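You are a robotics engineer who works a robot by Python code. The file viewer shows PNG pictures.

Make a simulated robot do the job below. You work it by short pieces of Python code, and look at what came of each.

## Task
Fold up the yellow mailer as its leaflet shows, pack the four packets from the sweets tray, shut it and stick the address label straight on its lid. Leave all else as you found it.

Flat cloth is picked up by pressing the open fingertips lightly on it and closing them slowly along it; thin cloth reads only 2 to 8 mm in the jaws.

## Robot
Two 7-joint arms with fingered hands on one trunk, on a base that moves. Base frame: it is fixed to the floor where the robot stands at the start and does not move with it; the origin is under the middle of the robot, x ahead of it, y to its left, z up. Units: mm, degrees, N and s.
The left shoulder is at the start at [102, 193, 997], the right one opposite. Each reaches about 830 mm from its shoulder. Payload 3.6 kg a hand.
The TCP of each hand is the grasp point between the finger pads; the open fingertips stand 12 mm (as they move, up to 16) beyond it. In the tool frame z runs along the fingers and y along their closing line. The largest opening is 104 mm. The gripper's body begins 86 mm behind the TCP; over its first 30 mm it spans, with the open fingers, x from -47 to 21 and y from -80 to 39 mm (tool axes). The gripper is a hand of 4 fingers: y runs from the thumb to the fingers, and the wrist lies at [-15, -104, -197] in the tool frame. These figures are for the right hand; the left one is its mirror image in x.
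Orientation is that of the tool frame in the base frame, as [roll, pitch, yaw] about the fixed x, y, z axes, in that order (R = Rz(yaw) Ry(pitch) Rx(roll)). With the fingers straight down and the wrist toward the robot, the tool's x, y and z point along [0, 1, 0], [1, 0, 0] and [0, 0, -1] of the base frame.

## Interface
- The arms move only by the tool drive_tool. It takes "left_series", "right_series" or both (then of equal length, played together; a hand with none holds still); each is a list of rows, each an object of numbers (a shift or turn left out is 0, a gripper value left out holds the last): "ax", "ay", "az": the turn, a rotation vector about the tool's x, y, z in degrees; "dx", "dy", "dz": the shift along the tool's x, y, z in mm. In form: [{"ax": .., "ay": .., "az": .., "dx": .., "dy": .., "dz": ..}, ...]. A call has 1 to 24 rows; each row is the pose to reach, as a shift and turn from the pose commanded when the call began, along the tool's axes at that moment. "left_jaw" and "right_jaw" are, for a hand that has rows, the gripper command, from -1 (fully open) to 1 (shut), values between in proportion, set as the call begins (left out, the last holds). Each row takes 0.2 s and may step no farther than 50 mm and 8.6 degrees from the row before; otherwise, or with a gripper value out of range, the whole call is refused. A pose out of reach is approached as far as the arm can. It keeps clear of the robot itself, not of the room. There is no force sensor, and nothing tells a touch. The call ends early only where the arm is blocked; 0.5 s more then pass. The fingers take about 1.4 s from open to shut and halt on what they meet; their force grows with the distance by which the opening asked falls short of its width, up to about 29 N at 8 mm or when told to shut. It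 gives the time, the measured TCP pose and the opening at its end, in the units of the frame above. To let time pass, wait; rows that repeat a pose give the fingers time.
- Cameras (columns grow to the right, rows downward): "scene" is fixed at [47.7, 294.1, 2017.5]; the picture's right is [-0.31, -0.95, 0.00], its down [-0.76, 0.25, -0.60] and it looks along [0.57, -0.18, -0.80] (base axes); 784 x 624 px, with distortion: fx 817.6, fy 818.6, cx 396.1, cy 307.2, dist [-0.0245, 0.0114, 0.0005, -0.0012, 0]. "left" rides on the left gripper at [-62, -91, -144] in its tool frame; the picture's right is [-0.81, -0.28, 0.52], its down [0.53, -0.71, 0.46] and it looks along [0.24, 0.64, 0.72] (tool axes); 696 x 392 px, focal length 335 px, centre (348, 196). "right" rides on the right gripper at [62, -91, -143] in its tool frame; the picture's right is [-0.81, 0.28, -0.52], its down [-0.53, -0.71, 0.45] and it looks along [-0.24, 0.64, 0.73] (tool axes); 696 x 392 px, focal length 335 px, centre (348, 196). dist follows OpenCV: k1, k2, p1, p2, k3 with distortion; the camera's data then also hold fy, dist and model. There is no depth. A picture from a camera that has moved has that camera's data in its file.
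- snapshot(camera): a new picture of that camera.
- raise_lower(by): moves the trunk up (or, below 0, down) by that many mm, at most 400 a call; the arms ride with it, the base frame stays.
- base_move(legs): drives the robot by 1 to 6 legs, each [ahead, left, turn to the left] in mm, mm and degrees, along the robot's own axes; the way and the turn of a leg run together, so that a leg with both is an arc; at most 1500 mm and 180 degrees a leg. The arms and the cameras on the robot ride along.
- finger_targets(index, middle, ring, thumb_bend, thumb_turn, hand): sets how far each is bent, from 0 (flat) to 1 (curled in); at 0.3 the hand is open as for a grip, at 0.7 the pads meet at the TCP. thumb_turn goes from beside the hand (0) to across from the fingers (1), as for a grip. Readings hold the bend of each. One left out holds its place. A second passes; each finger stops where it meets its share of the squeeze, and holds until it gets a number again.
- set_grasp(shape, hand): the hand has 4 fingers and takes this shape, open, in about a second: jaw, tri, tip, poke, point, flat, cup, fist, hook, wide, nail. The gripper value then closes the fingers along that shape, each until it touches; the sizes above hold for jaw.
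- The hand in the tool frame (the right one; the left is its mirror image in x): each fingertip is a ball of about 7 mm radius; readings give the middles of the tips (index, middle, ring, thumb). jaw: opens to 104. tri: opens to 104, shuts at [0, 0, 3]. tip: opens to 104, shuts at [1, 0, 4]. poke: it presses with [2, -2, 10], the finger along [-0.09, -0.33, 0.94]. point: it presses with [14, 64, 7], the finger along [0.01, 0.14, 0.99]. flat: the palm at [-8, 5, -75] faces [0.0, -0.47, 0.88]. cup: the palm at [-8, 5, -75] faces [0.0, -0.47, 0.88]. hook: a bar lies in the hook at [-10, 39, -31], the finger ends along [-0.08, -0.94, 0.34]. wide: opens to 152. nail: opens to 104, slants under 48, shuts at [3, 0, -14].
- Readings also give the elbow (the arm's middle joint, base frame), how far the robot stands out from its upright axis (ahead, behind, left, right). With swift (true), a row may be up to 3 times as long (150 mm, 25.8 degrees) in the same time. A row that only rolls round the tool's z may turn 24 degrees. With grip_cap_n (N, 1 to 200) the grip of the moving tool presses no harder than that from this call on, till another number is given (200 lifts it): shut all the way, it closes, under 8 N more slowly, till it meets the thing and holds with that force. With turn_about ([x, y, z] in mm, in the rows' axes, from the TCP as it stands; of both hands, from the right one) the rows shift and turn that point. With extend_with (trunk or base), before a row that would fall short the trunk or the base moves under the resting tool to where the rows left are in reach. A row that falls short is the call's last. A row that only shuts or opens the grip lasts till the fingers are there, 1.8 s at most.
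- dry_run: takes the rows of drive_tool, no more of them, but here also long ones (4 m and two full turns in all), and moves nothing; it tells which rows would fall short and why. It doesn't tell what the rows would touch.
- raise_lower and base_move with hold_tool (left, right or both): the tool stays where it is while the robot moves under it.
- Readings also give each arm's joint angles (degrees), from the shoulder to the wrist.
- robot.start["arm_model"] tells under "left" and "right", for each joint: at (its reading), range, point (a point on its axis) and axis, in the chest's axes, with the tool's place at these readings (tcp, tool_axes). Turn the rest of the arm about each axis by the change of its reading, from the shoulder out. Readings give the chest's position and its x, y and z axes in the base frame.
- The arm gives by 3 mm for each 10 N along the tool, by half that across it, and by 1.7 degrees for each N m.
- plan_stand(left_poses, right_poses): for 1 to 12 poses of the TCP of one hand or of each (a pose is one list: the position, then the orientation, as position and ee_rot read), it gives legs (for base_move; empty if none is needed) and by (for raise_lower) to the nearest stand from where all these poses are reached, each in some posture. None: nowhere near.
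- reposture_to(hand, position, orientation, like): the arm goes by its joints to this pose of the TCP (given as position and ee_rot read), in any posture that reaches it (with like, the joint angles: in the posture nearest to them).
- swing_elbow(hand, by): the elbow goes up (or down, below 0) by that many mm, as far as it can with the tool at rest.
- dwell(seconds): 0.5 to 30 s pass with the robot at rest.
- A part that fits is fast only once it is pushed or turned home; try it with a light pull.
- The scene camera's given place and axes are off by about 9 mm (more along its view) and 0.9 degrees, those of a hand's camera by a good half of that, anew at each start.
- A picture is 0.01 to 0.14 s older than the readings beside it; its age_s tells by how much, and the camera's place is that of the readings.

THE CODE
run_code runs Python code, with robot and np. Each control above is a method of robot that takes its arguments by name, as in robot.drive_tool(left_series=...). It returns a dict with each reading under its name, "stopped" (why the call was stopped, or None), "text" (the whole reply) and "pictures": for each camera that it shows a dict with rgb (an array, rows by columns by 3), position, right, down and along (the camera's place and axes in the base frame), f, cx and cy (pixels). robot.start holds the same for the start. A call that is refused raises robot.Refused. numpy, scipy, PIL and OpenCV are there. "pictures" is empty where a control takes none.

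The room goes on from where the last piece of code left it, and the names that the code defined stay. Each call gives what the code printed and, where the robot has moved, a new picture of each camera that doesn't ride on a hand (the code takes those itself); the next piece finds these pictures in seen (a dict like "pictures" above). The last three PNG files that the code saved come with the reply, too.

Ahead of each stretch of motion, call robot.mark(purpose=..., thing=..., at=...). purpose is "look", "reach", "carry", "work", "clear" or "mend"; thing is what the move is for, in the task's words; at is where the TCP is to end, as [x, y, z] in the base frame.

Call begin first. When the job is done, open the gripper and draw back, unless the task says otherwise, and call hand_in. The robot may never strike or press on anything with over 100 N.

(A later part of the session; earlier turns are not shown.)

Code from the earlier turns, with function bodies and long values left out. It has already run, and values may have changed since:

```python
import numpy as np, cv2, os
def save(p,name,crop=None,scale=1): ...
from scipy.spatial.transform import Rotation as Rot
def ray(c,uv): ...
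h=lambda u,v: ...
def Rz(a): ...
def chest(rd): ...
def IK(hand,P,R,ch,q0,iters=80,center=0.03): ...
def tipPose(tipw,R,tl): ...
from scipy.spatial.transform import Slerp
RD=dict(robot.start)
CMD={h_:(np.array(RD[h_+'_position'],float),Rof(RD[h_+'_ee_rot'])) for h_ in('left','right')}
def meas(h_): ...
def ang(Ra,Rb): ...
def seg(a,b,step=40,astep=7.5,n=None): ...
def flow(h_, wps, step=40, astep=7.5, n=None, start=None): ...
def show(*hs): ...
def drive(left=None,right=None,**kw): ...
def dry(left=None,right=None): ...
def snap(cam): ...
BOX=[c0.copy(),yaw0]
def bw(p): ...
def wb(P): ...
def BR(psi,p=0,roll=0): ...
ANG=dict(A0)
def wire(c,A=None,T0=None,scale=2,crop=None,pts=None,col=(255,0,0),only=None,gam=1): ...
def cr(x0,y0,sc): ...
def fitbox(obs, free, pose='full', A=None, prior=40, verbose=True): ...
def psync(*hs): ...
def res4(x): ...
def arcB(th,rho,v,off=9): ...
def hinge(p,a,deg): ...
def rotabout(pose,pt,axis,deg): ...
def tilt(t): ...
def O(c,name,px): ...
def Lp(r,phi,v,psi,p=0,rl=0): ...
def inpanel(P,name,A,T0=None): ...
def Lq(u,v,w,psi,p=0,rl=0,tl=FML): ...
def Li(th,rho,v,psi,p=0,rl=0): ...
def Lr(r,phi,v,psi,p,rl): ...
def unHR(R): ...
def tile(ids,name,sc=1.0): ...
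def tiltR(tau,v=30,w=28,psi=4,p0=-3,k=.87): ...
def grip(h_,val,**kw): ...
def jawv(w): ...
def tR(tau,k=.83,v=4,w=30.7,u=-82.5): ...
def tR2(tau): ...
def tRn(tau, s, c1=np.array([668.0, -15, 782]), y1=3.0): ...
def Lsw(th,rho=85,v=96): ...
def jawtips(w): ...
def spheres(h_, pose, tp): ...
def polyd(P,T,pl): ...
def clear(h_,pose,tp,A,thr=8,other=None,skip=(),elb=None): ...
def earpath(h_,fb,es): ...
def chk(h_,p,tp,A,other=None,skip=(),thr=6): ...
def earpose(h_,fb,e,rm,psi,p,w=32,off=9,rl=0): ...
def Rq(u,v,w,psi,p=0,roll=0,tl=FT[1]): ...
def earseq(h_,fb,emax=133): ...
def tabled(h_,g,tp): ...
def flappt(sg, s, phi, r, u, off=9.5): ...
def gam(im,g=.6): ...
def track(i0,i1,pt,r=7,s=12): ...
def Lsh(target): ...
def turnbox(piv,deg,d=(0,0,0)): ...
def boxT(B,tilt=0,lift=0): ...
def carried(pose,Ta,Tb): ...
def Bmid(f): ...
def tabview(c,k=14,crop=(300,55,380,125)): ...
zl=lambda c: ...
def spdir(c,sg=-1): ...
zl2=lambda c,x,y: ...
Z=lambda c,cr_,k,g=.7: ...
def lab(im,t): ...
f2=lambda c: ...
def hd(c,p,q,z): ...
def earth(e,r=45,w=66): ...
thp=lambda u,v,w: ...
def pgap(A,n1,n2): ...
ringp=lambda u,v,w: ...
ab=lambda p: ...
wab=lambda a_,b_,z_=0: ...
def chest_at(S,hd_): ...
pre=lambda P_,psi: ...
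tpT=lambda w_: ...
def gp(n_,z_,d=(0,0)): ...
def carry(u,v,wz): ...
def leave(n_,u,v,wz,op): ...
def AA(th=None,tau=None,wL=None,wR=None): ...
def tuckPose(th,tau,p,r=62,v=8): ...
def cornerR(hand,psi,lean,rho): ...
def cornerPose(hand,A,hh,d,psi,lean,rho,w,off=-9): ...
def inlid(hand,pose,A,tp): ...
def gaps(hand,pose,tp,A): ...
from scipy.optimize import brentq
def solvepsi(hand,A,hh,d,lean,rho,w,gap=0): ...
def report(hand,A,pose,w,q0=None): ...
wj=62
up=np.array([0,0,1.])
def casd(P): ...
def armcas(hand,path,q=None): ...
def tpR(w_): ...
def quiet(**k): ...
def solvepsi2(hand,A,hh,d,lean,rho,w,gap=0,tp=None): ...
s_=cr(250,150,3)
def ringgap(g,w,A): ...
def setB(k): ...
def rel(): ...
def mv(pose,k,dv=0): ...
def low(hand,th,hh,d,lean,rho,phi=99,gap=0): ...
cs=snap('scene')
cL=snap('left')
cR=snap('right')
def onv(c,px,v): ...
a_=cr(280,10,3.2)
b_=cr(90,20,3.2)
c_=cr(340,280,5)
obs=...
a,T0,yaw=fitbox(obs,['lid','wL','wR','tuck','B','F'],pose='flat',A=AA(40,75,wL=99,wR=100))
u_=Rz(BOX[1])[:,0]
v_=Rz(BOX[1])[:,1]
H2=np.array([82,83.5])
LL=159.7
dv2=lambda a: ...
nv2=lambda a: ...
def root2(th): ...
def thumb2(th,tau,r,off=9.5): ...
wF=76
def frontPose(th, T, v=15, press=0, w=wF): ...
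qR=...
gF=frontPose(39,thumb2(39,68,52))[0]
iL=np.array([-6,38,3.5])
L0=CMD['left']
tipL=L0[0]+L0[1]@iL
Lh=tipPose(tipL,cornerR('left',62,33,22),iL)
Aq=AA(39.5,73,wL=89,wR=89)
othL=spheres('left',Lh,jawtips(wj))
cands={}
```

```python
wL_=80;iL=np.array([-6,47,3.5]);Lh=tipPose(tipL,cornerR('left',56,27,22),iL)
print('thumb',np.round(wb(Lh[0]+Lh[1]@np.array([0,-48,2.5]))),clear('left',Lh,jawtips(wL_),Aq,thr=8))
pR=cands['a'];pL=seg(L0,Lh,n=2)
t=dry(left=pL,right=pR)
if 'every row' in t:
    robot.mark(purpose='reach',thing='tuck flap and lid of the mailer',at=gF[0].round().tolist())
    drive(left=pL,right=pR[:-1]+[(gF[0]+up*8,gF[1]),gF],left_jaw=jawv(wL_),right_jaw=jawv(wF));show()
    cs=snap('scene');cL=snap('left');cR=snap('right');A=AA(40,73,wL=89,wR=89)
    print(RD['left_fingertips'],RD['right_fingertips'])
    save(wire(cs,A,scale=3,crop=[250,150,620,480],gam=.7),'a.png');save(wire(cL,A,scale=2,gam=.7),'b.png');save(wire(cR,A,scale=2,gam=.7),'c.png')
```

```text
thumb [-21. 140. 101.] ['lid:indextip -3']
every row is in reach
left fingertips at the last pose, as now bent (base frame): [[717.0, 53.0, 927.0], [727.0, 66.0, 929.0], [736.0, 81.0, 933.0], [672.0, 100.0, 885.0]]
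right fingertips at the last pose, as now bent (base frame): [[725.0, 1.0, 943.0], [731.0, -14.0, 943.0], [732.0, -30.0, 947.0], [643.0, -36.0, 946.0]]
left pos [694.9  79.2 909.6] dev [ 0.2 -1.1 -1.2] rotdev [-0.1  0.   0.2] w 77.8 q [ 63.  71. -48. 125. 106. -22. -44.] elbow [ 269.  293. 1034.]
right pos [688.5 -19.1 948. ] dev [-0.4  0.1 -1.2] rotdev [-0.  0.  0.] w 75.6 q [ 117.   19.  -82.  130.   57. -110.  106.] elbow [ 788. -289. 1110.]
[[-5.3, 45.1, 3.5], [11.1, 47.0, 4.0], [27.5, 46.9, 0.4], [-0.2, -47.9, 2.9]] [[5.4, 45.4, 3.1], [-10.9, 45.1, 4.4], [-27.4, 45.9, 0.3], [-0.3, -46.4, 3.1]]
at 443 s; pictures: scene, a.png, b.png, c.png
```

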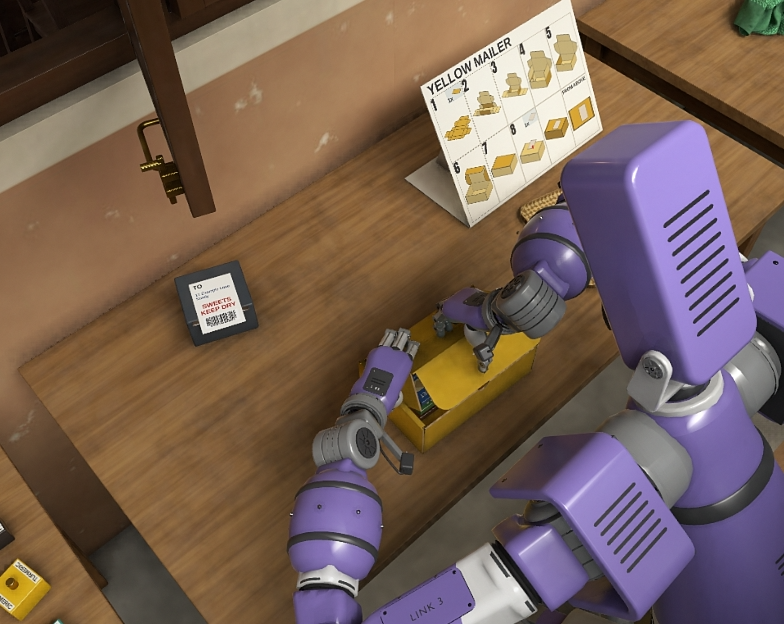

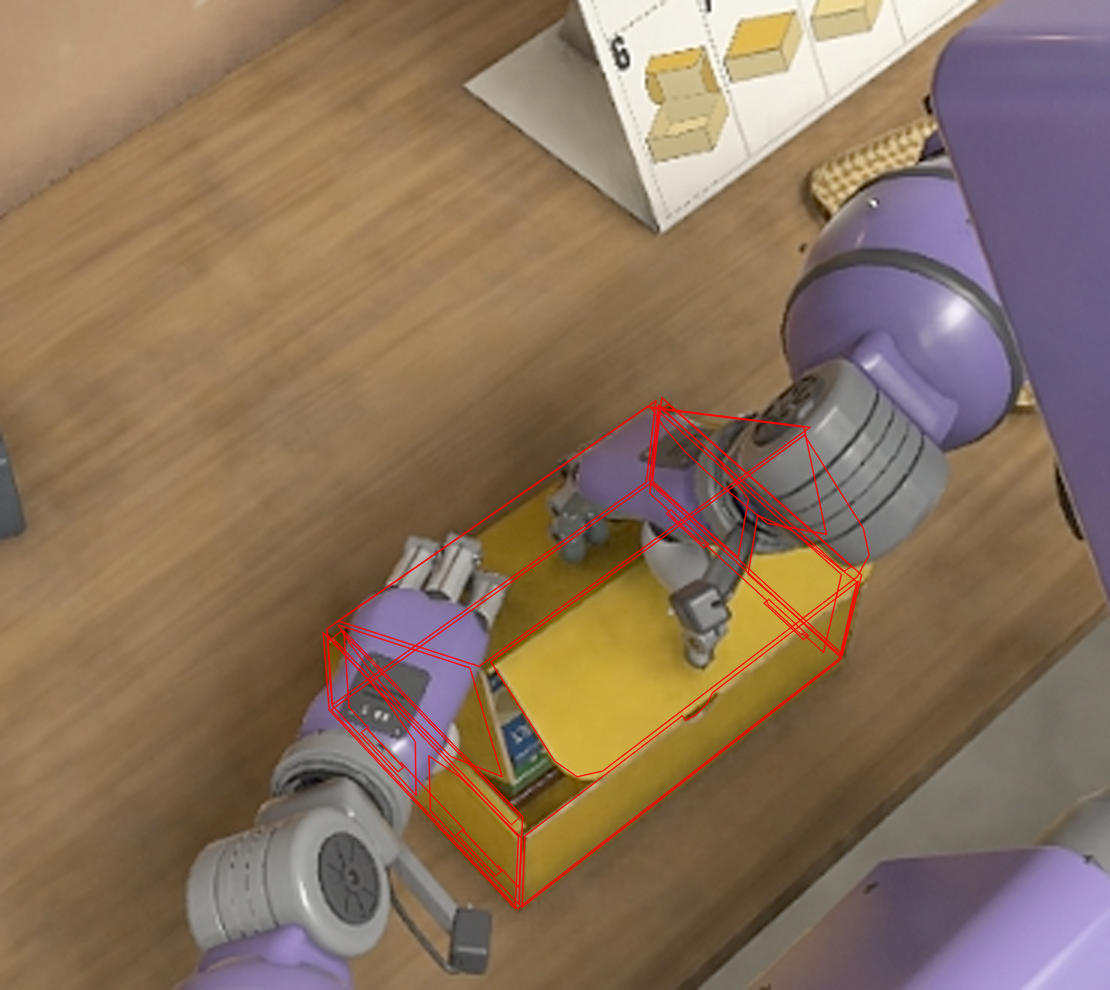

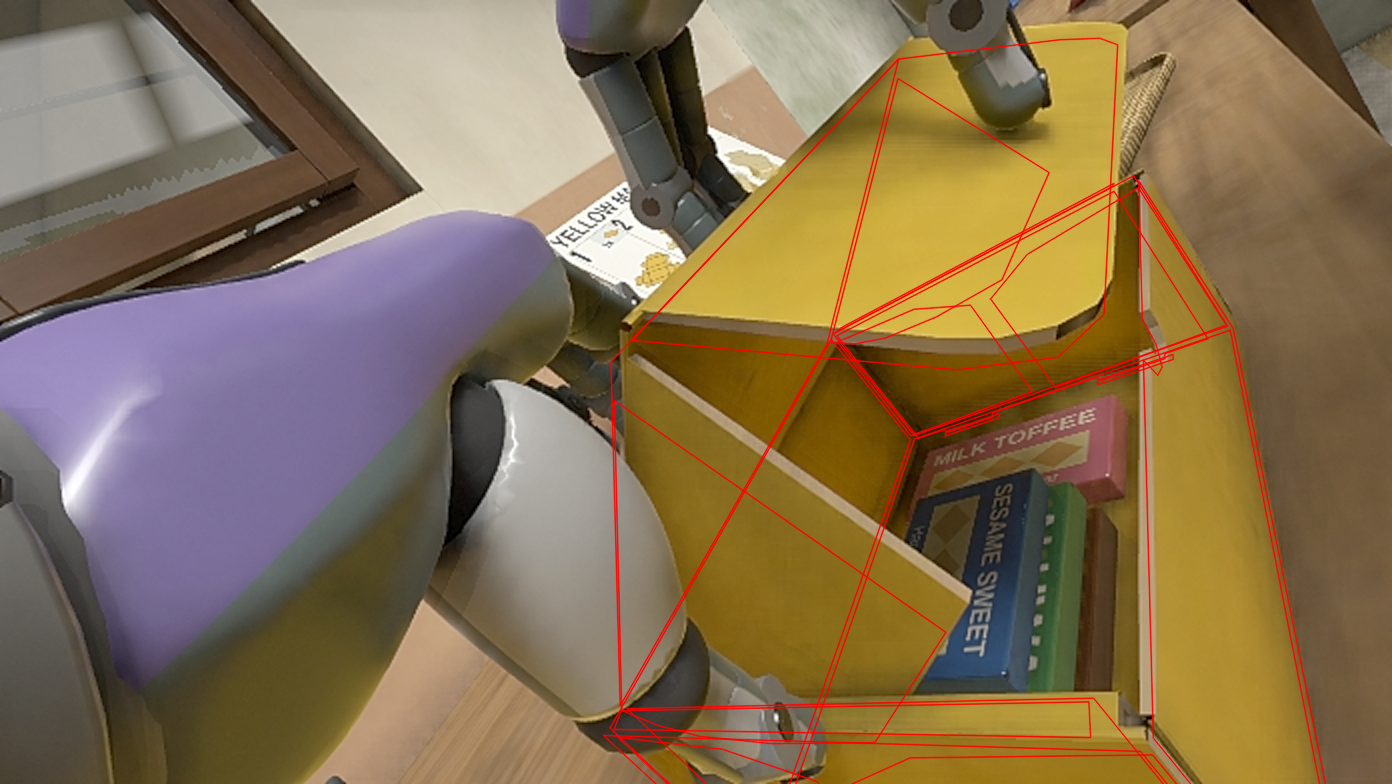

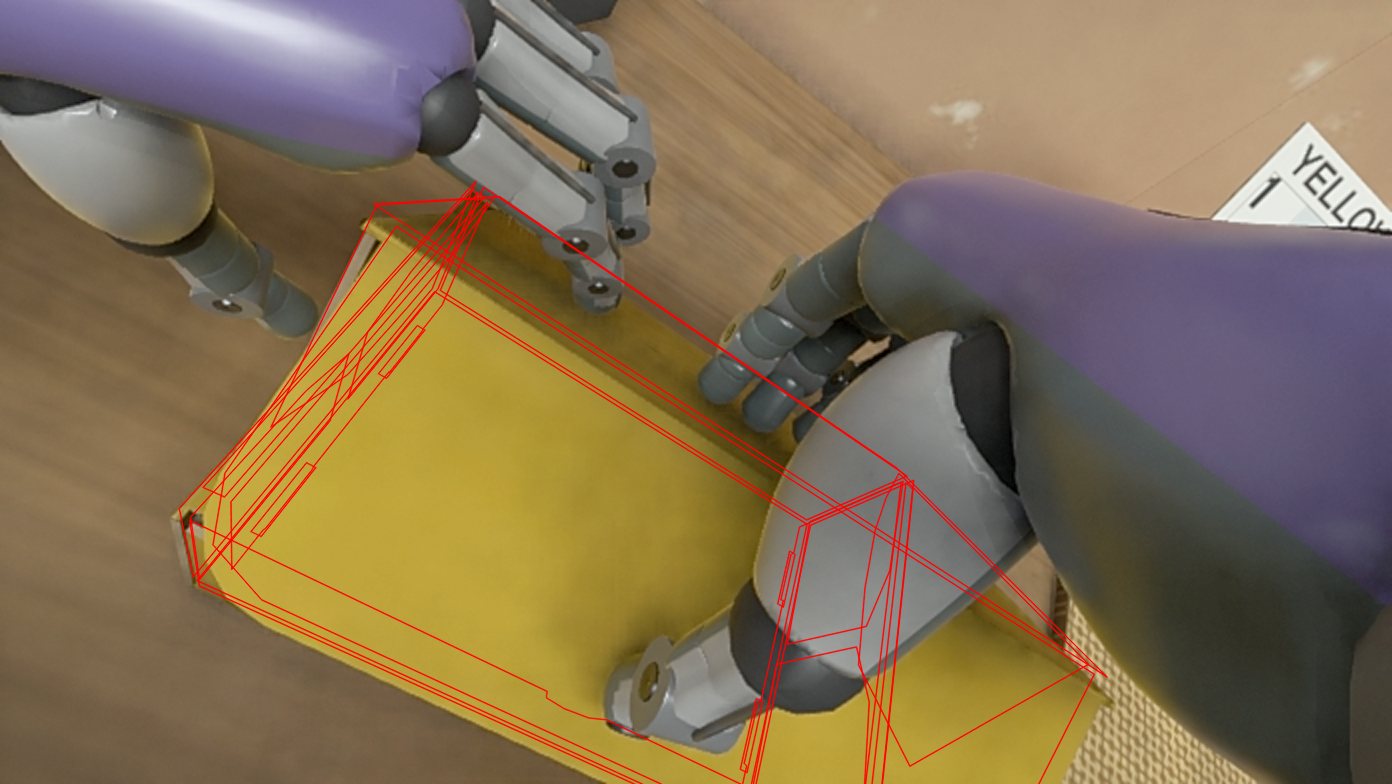

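```python
psync();othR=spheres('right',meas('right'),jawtips(wF))
Rend=cornerR('left',56,20,-5);sl=Slerp([0,1],Rot.from_matrix([CMD['left'][1],Rend]))
gS=tipPose(bw((91.5,60,63)),Rend,iL)
pL=flow('left',[tipPose(bw((38,66,148)),sl(.25).as_matrix(),iL),tipPose(bw((84,62,116)),sl(.6).as_matrix(),iL),tipPose(bw((97,60,86)),sl(.9).as_matrix(),iL),tipPose(bw((95,60,66)),Rend,iL)],step=28)+[gS]
for g in pL: print(np.round(wb(g[0])),np.round(wb(g[0]+g[1]@np.array([0,-48,2.5]))),clear('left',g,jawtips(wL_),Aq,thr=7,other=othR))
print(armcas('left',pL));t=dry(left=pL)
def frontPose(th,T,v=15,press=0,w=wF,psi=0):
    tp=jawtips(w)
    def mk(p): return tipPose(bw((T[0],v,T[1])),BR(psi,p),tp[3])
    def f(p):
        g=mk(p);X=wb(g[0]+tp[:3]@g[1].T)[:,[0,2]];return ((X-H2)@nv2(th)).min()-9.3+press
    p=brentq(f,-30,45);g=mk(p);X=wb(g[0]+tp[1]@g[1].T)[[0,2]];return g,p,(X-H2)@dv2(th)
tk=((38,78,52),(36,88,52),(34,98,52),(32,106,52),(29.5,110,52),(26,109,51),(23,106,50))
for ps in(0,5,10):
    p=[frontPose(th,thumb2(th,tau,r),psi=ps*min(1,(i+1)/3))[0] for i,(th,tau,r) in enumerate(tk)];print(ps,quiet(right=p).split('\n')[0][:200])
```

```text
[ 21. 106. 128.] [  0. 141. 102.] []
[ 45. 105. 119.] [ 22. 140.  96.] []
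[ 64. 103. 101.] [ 39. 138.  81.] ['eBL:thumb 6', 'sL:thumb 3', 'spL:thumb 6']
[ 75. 101.  81.] [ 48. 137.  65.] ['lid:indextip 7', 'eBL:thumb 4', 'sL:thumb 1']
[ 73. 101.  57.] [ 45. 138.  43.] ['B:indextip 3', 'eBL:thumb 4', 'sL:thumb 2']
[ 69. 101.  54.] [ 41. 138.  40.] ['B:indextip -1', 'lid:index 6', 'eBL:thumb 4', 'sL:thumb 2']
[254, 230, 219, 213, 226, 230]
every row is in reach
left fingertips at the last pose, as now bent (base frame): [[799.0, 75.0, 843.0], [810.0, 87.0, 839.0], [819.0, 101.0, 838.0], [725.0, 127.0, 821.0]]
0 every row is in reach
5 every row is in reach
10 every row is in reach
at 443 s; pictures: scene
```

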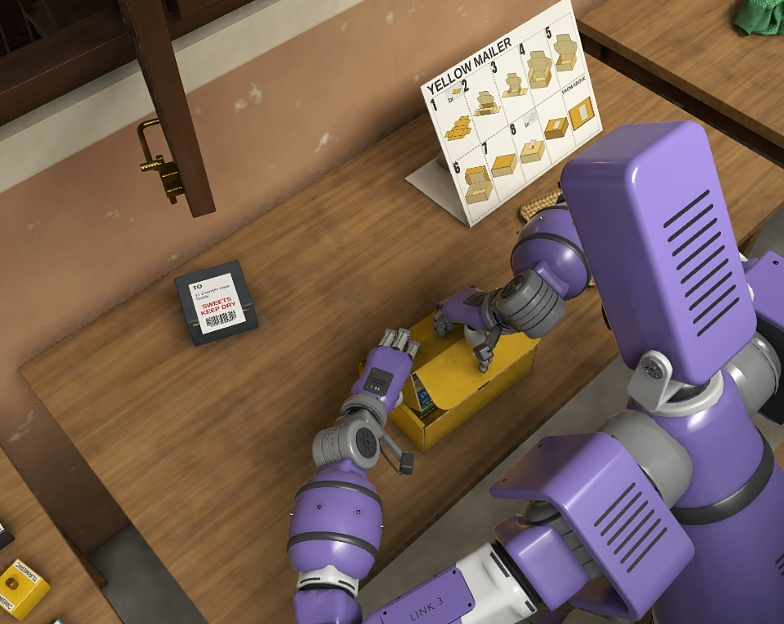

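```python
pL=[(g[0]+v_*4*min(1,(i+1)/2),g[1]) for i,g in enumerate(pL)]
robot.mark(purpose='reach',thing='back wall of the mailer, to brace it',at=pL[-1][0].round().tolist())
drive(left=pL)
psync('right');pT=[frontPose(th,thumb2(th,tau,r),psi=4*min(1,(i+1)/3))[0] for i,(th,tau,r) in enumerate(tk)]
robot.mark(purpose='work',thing='tuck flap of the mailer, into the front wall',at=pT[-1][0].round().tolist())
drive(right=pT[:4]);show()
cs=snap('scene');cL=snap('left');cR=snap('right');A=AA(32.5,106,wL=89,wR=89)
print(RD['left_fingertips'],RD['right_fingertips'])
save(wire(cs,A,scale=3,crop=[250,150,620,480],gam=.7),'a.png');save(wire(cL,A,scale=2,gam=.7),'b.png');save(wire(cR,A,scale=2,gam=.7),'c.png')
```

```text
left pos [761.8 107.3 833.7] dev [-1.1  0.3 -1. ] rotdev [-0.1 -0.2 -0.1] w 79.3 q [ 81.  49. -58.  93. 102. -50. -30.] elbow [388. 275. 995.]
right pos [698.9 -11.9 913. ] dev [-1.6 -0.6 -0.6] rotdev [ 0.1  0.2 -0.1] w 75.8 q [ 121.   18. -100.  135.   39. -105.  114.] elbow [ 786. -284. 1126.]
[[-5.8, 46.3, 4.0], [11.1, 47.0, 4.0], [27.5, 46.9, 0.4], [-0.2, -47.9, 2.9]] [[6.4, 45.0, 4.3], [-10.9, 45.1, 3.8], [-27.4, 45.9, 0.3], [0.0, -48.0, 2.7]]
at 446 s; pictures: scene, a.png, b.png, c.png
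```

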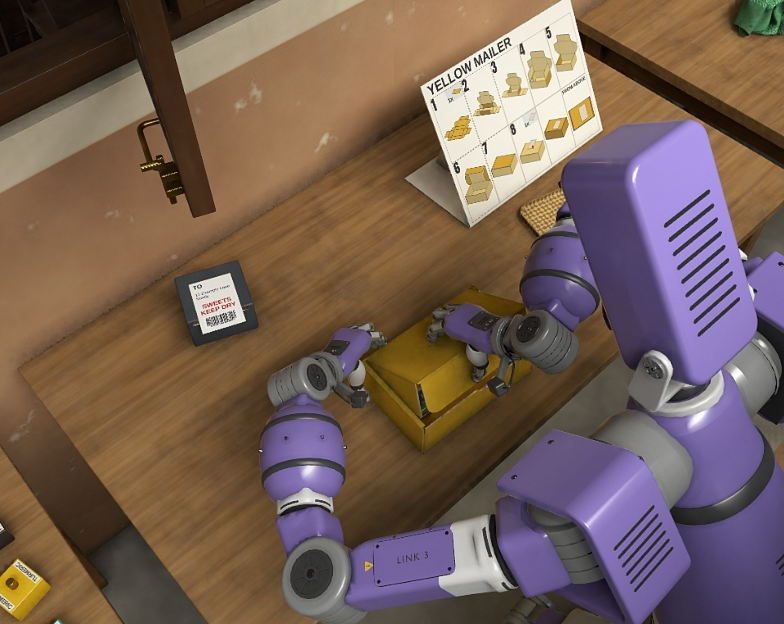

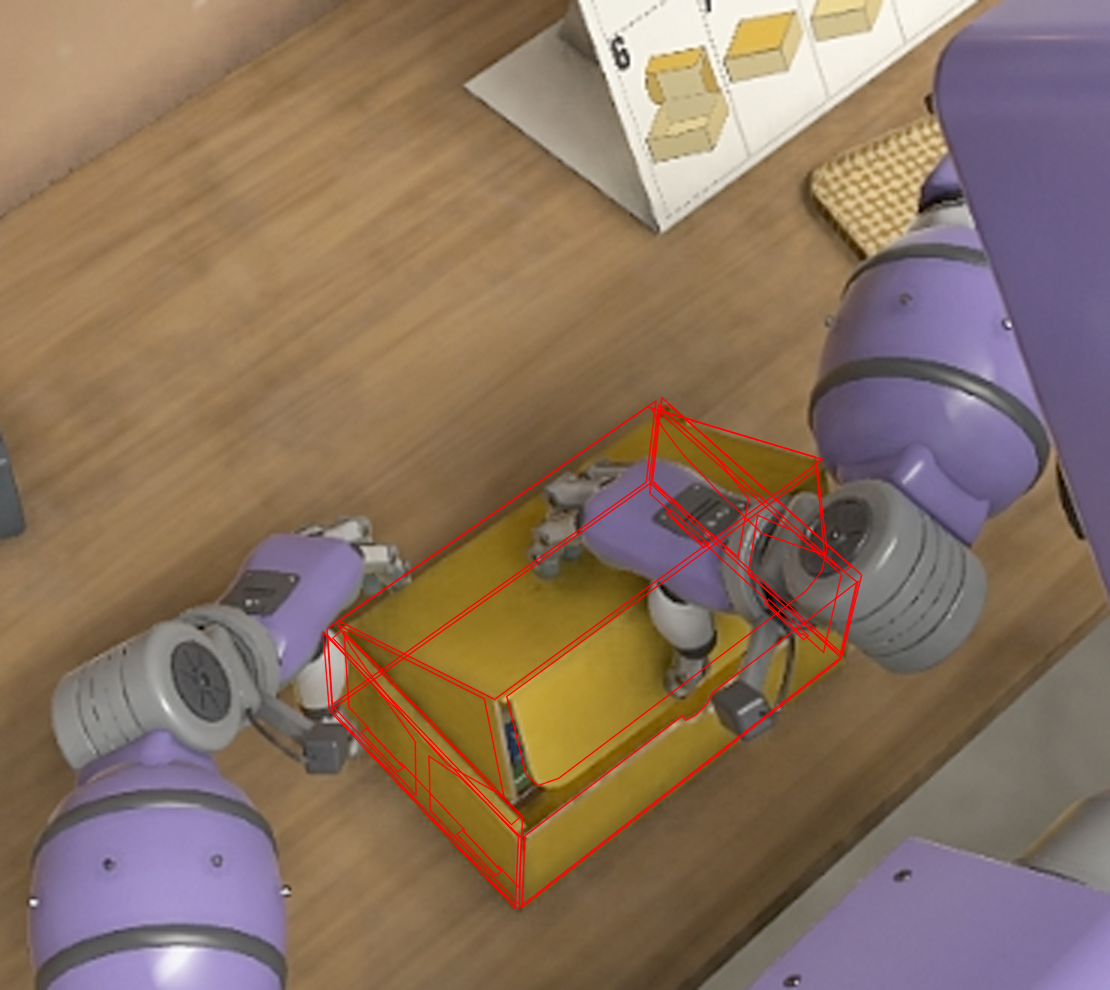

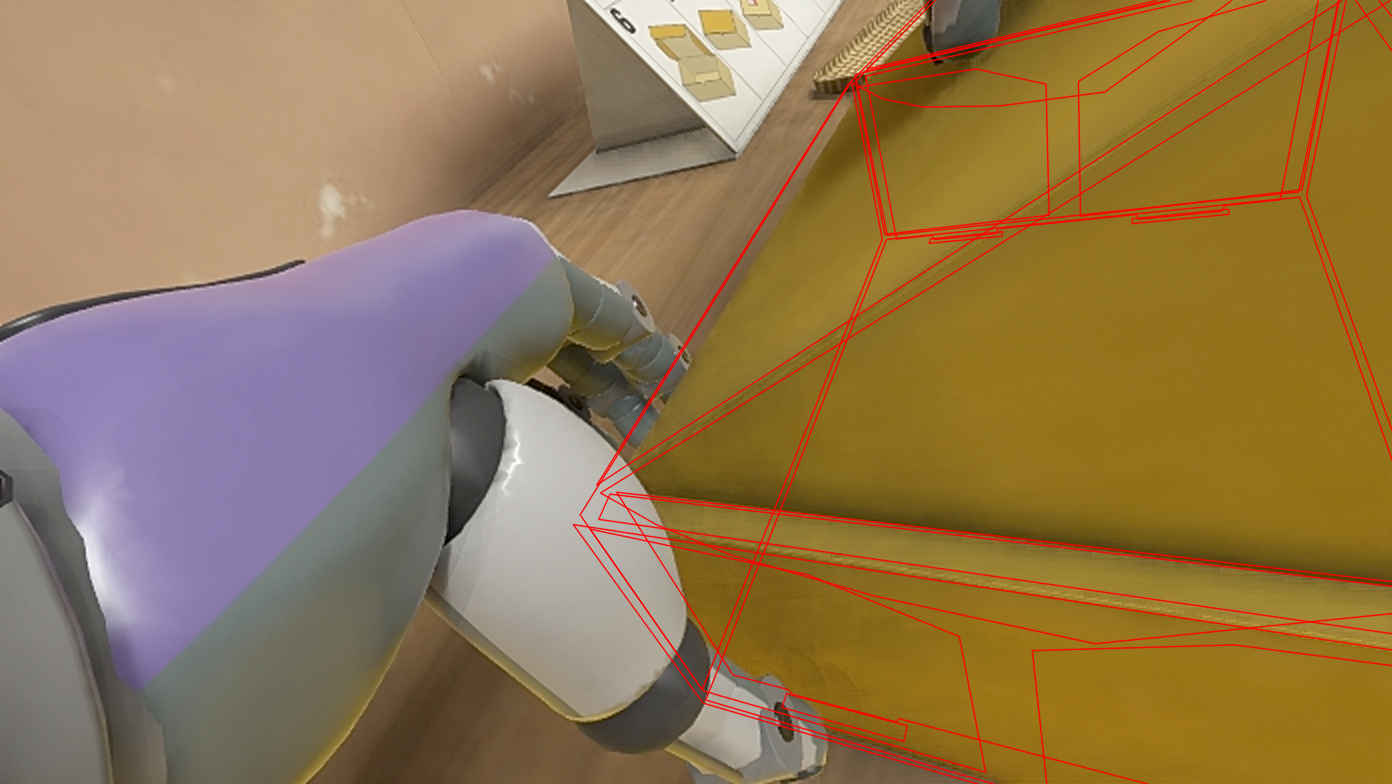

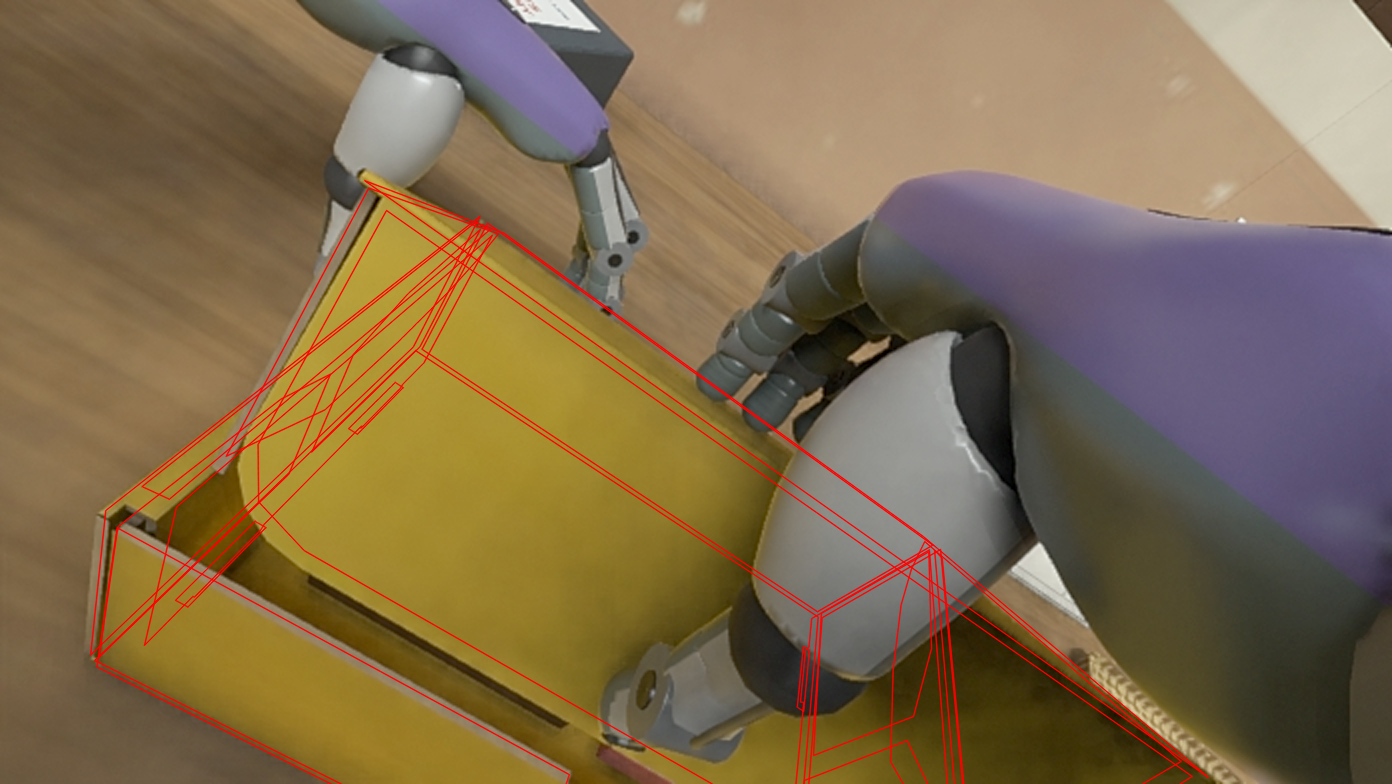

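```python
save(Z(cR,[30,70,330,392],3.5),'a.png')
print('tip',onv(cR,h(296,563),90),onv(cR,h(296,563),88),'root',onv(cR,h(379,196),110),'F',onv(cR,h(122,521),123),onv(cR,h(570,774),11))
print('scene tip',onv(cs,s_(566,782),90),'F',onv(cs,s_(527,833),123),'root',onv(cs,s_(508,696),110))
print(np.round(wb(meas('right')[0]+np.array(RD['right_fingertips'])@meas('right')[1].T),1))
```

```text
tip [-77.6  90.   96.1] [-85.4  88.  112.5] root [-54.6 110.  172.1] F [-82.3 123.   85.3] [-83.   11.   83.5]
scene tip [-77.4  90.   93.5] F [-84.5 123.   87.5] root [-52.  110.  169.5]
[[ 10.2  27.6 136.9]
 [ 11.4  10.3 137.3]
 [ 12.6  -6.2 140.8]
 [-80.5  15.  119.7]]
at 446 s; pictures: a.png
```

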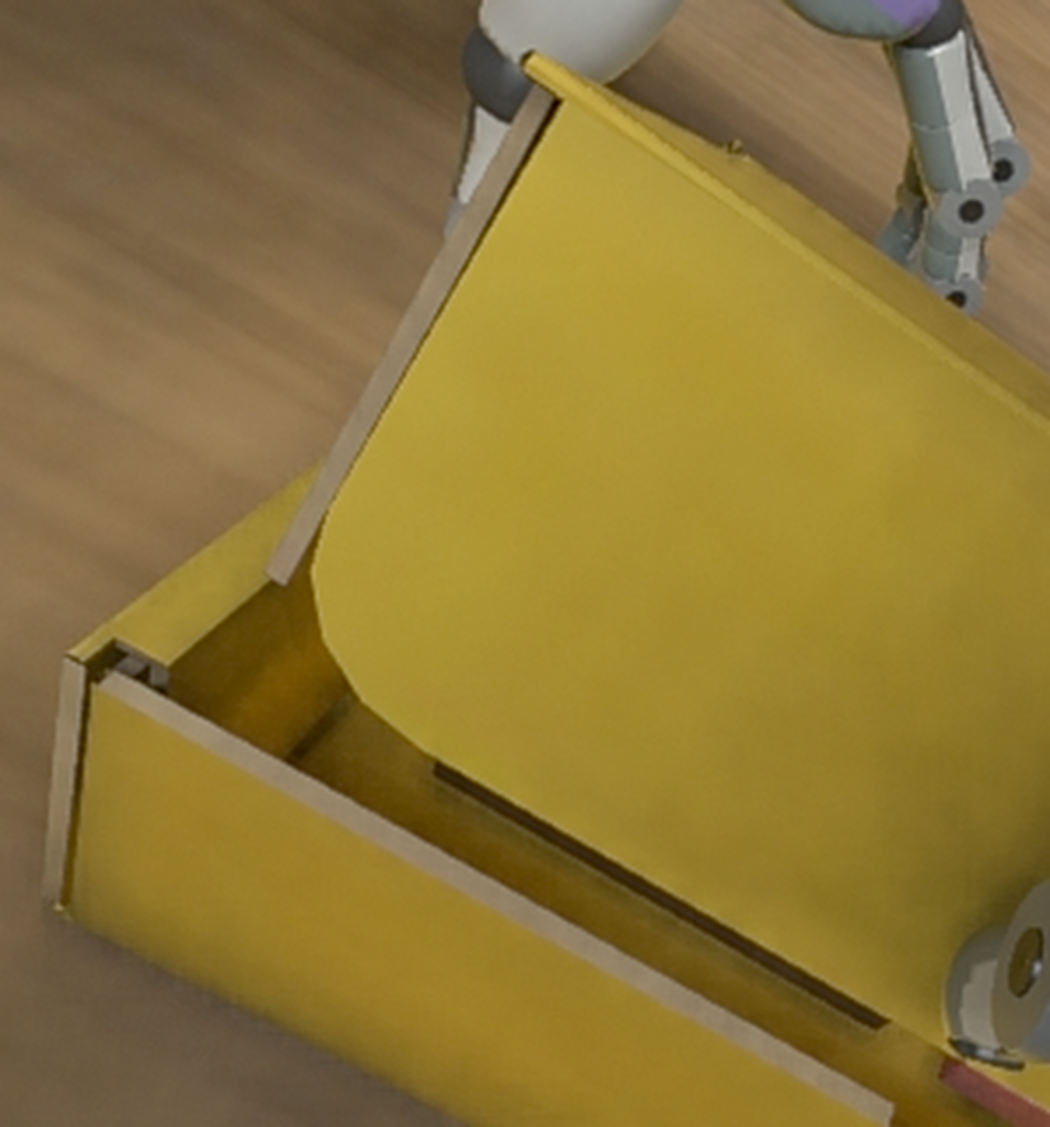

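```python
tk2=((31,111,52),(29,113,52),(26,112,51),(23,107,50))
pT2=[frontPose(th,thumb2(th,tau,r),psi=4)[0] for th,tau,r in tk2]
print([np.round(thumb2(*x)).tolist() for x in tk2]);t=dry(right=pT2)
if 'every row' in t:
    drive(right=pT2);show()
    cs=snap('scene');cL=snap('left');cR=snap('right');A=AA(23.5,106,wL=89,wR=89)
    print(RD['left_fingertips'],RD['right_fingertips'])
    save(Z(cs,[340,260,580,470],4.5),'a.png');save(wire(cR,A,scale=2,gam=.7,only=['F','lid','tuck']),'c.png')
```

```text
[[-73.0, 116.0], [-73.0, 110.0], [-75.0, 103.0], [-80.0, 97.0]]
every row is in reach
right fingertips at the last pose, as now bent (base frame): [[732.0, 11.0, 906.0], [739.0, -4.0, 906.0], [746.0, -19.0, 910.0], [655.0, -32.0, 877.0]]
left pos [762.1 107.5 833.5] dev [-0.8  0.5 -1.2] rotdev [-0.  -0.1 -0.1] w 79.3 q [ 81.  49. -58.  93. 102. -50. -30.] elbow [389. 274. 998.]
right pos [696.4 -13.4 896. ] dev [ 0.2 -0.3  0.5] rotdev [ 0.1 -0.4  0. ] w 74.4 q [ 119.   14. -108.  137.   28. -110.  119.] elbow [ 780. -266. 1111.]
[[-5.8, 46.3, 4.0], [11.1, 47.0, 4.0], [27.5, 46.9, 0.4], [-0.2, -47.9, 2.9]] [[6.0, 44.3, 4.0], [-11.0, 43.2, 4.5], [-26.4, 39.2, -0.1], [0.2, -44.2, 3.5]]
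at 447 s; pictures: scene, a.png, c.png
```

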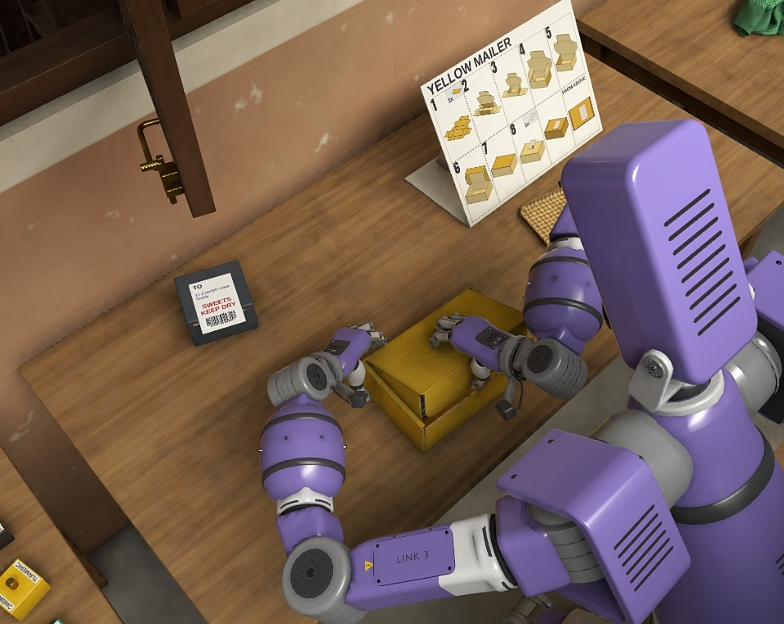

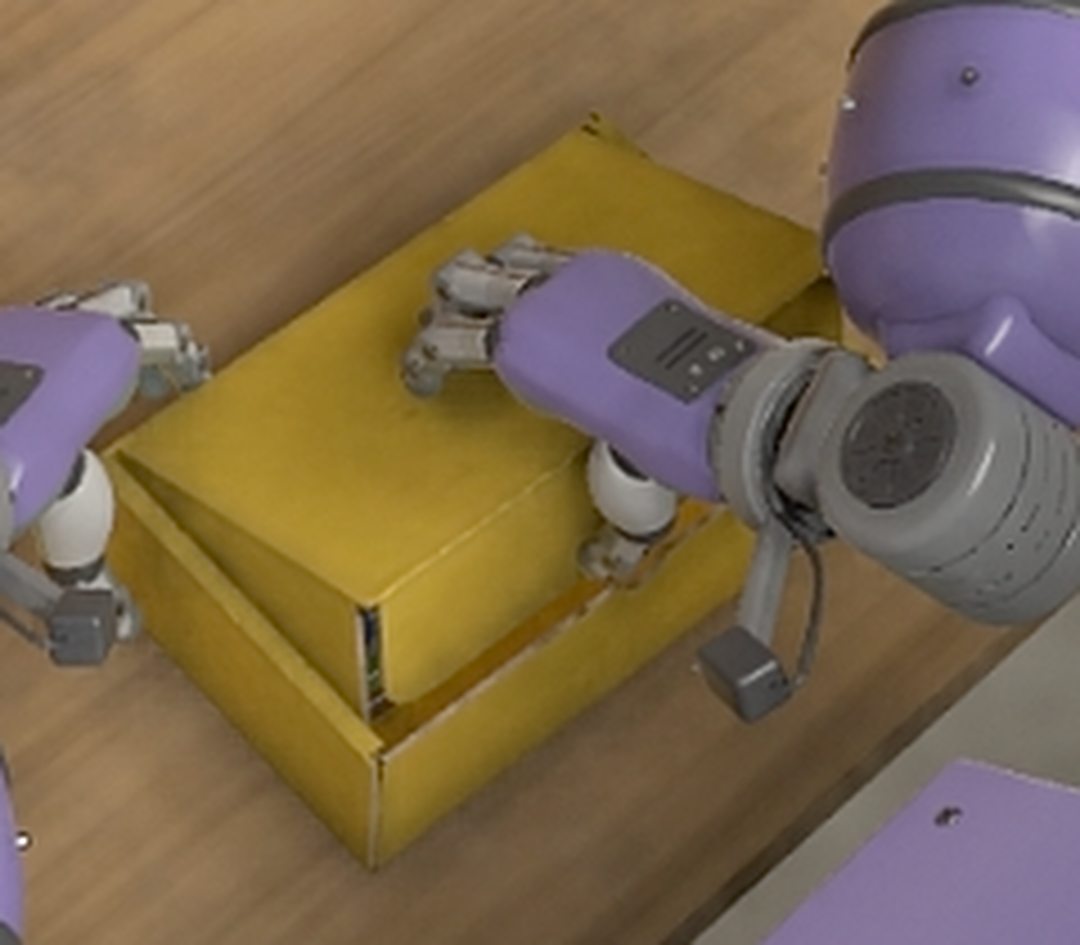

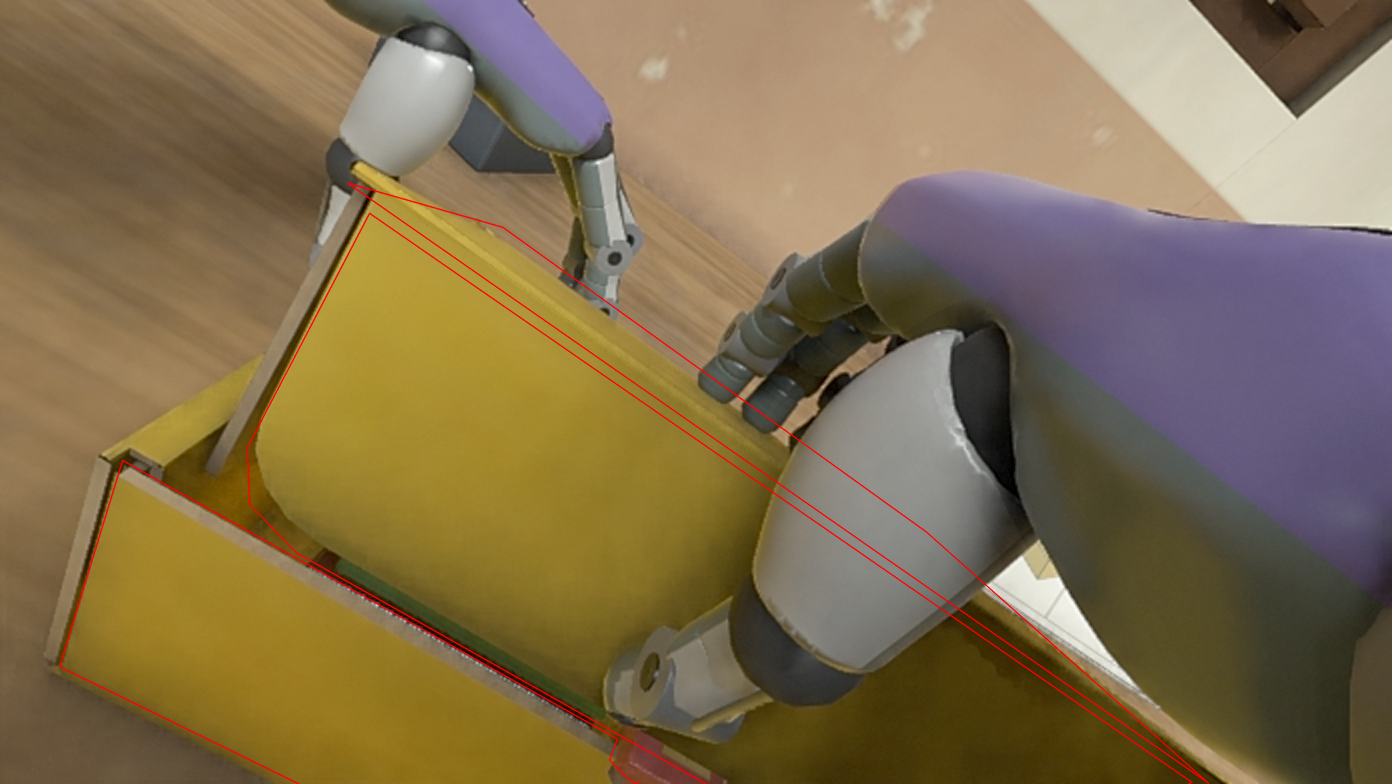

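```python
print('tip',onv(cR,h(292,527),90),'root',onv(cR,h(372,190),110),'F',onv(cR,h(128,467),123))
tp=jawtips(wF)
def pressPose(th,hh=87,wT=97,v=10.5,psi=4,press=0):
    F=H2+hh*dv2(th)+(9.3-press)*nv2(th)
    mk=lambda p:tipPose(bw((F[0],v,F[1])),BR(psi,p),tp[1])
    p=brentq(lambda p:wb(mk(p)[0]+mk(p)[1]@tp[3])[2]-wT,-25,40);g=mk(p);return g,p,wb(g[0]+g[1]@tp[3])
print(np.round(wb(meas('right')[0]+np.array(RD['right_fingertips'])@meas('right')[1].T),1))
pC=[]
for th in(20,16.5,13,9.5,6,3,1):
    g,p,T=pressPose(th,wT=97 if th>8 else 96);pC.append(g);print(th,np.round(wb(g[0])),round(p,1),np.round(T))
t=dry(right=pC)
if 'every row' in t:
    robot.mark(purpose='work',thing='lid of the mailer, pressed shut',at=pC[-1][0].round().tolist())
    drive(right=pC);show()
    cs=snap('scene');cL=snap('left');cR=snap('right');A=AA(1,89,wL=89,wR=89)
    print(RD['left_fingertips'],RD['right_fingertips'])
    save(Z(cs,[340,260,580,470],4.5),'a.png');save(Z(cL,[0,0,696,392],2),'b.png');save(Z(cR,[0,0,696,392],2),'c.png')
```

```text
tip [-88.7  90.   98.9] root [-64.  110.  150.9] F [-81.5 123.   79.8]
[[  5.5  26.7 125.9]
 [  5.9   9.7 125.1]
 [  1.6  -6.1 128.2]
 [-77.5  15.   97. ]]
20 [-41.  18. 113.] 16.9 [-85.  15.  97.]
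16.5 [-44.  18. 110.] 13.7 [-88.  15.  97.]
13 [-46.  18. 108.] 10.5 [-91.  15.  97.]
9.5 [-48.  18. 105.] 7.3 [-93.  15.  97.]
6 [-49.  18. 102.] 4.6 [-95.  15.  96.]
3 [-50.  18. 100.] 1.8 [-96.  15.  96.]
1 [-50.  18.  98.] -0.1 [-96.  15.  96.]
every row is in reach
right fingertips at the last pose, as now bent (base frame): [[720.0, 7.0, 875.0], [728.0, -8.0, 875.0], [730.0, -25.0, 878.0], [639.0, -38.0, 876.0]]
left pos [762.  107.4 833.6] dev [-0.9  0.4 -1.1] rotdev [-0.  -0.1 -0.1] w 79.3 q [ 81.  49. -58.  93. 102. -50. -30.] elbow [388. 270. 998.]
right pos [682.7 -16.7 879.4] dev [-1.  1. -0.] rotdev [ 0.2 -0.  -0.1] w 75.2 q [117.  20. -98. 131.  46. -99. 111.] elbow [ 787. -289. 1103.]
[[-5.8, 46.3, 4.0], [11.1, 47.0, 4.0], [27.5, 46.9, 0.4], [-0.2, -47.9, 2.9]] [[5.8, 45.2, 3.2], [-10.4, 44.7, 3.9], [-26.9, 44.7, 1.1], [0.4, -46.2, 2.5]]
at 450 s; pictures: scene, a.png, b.png, c.png
```

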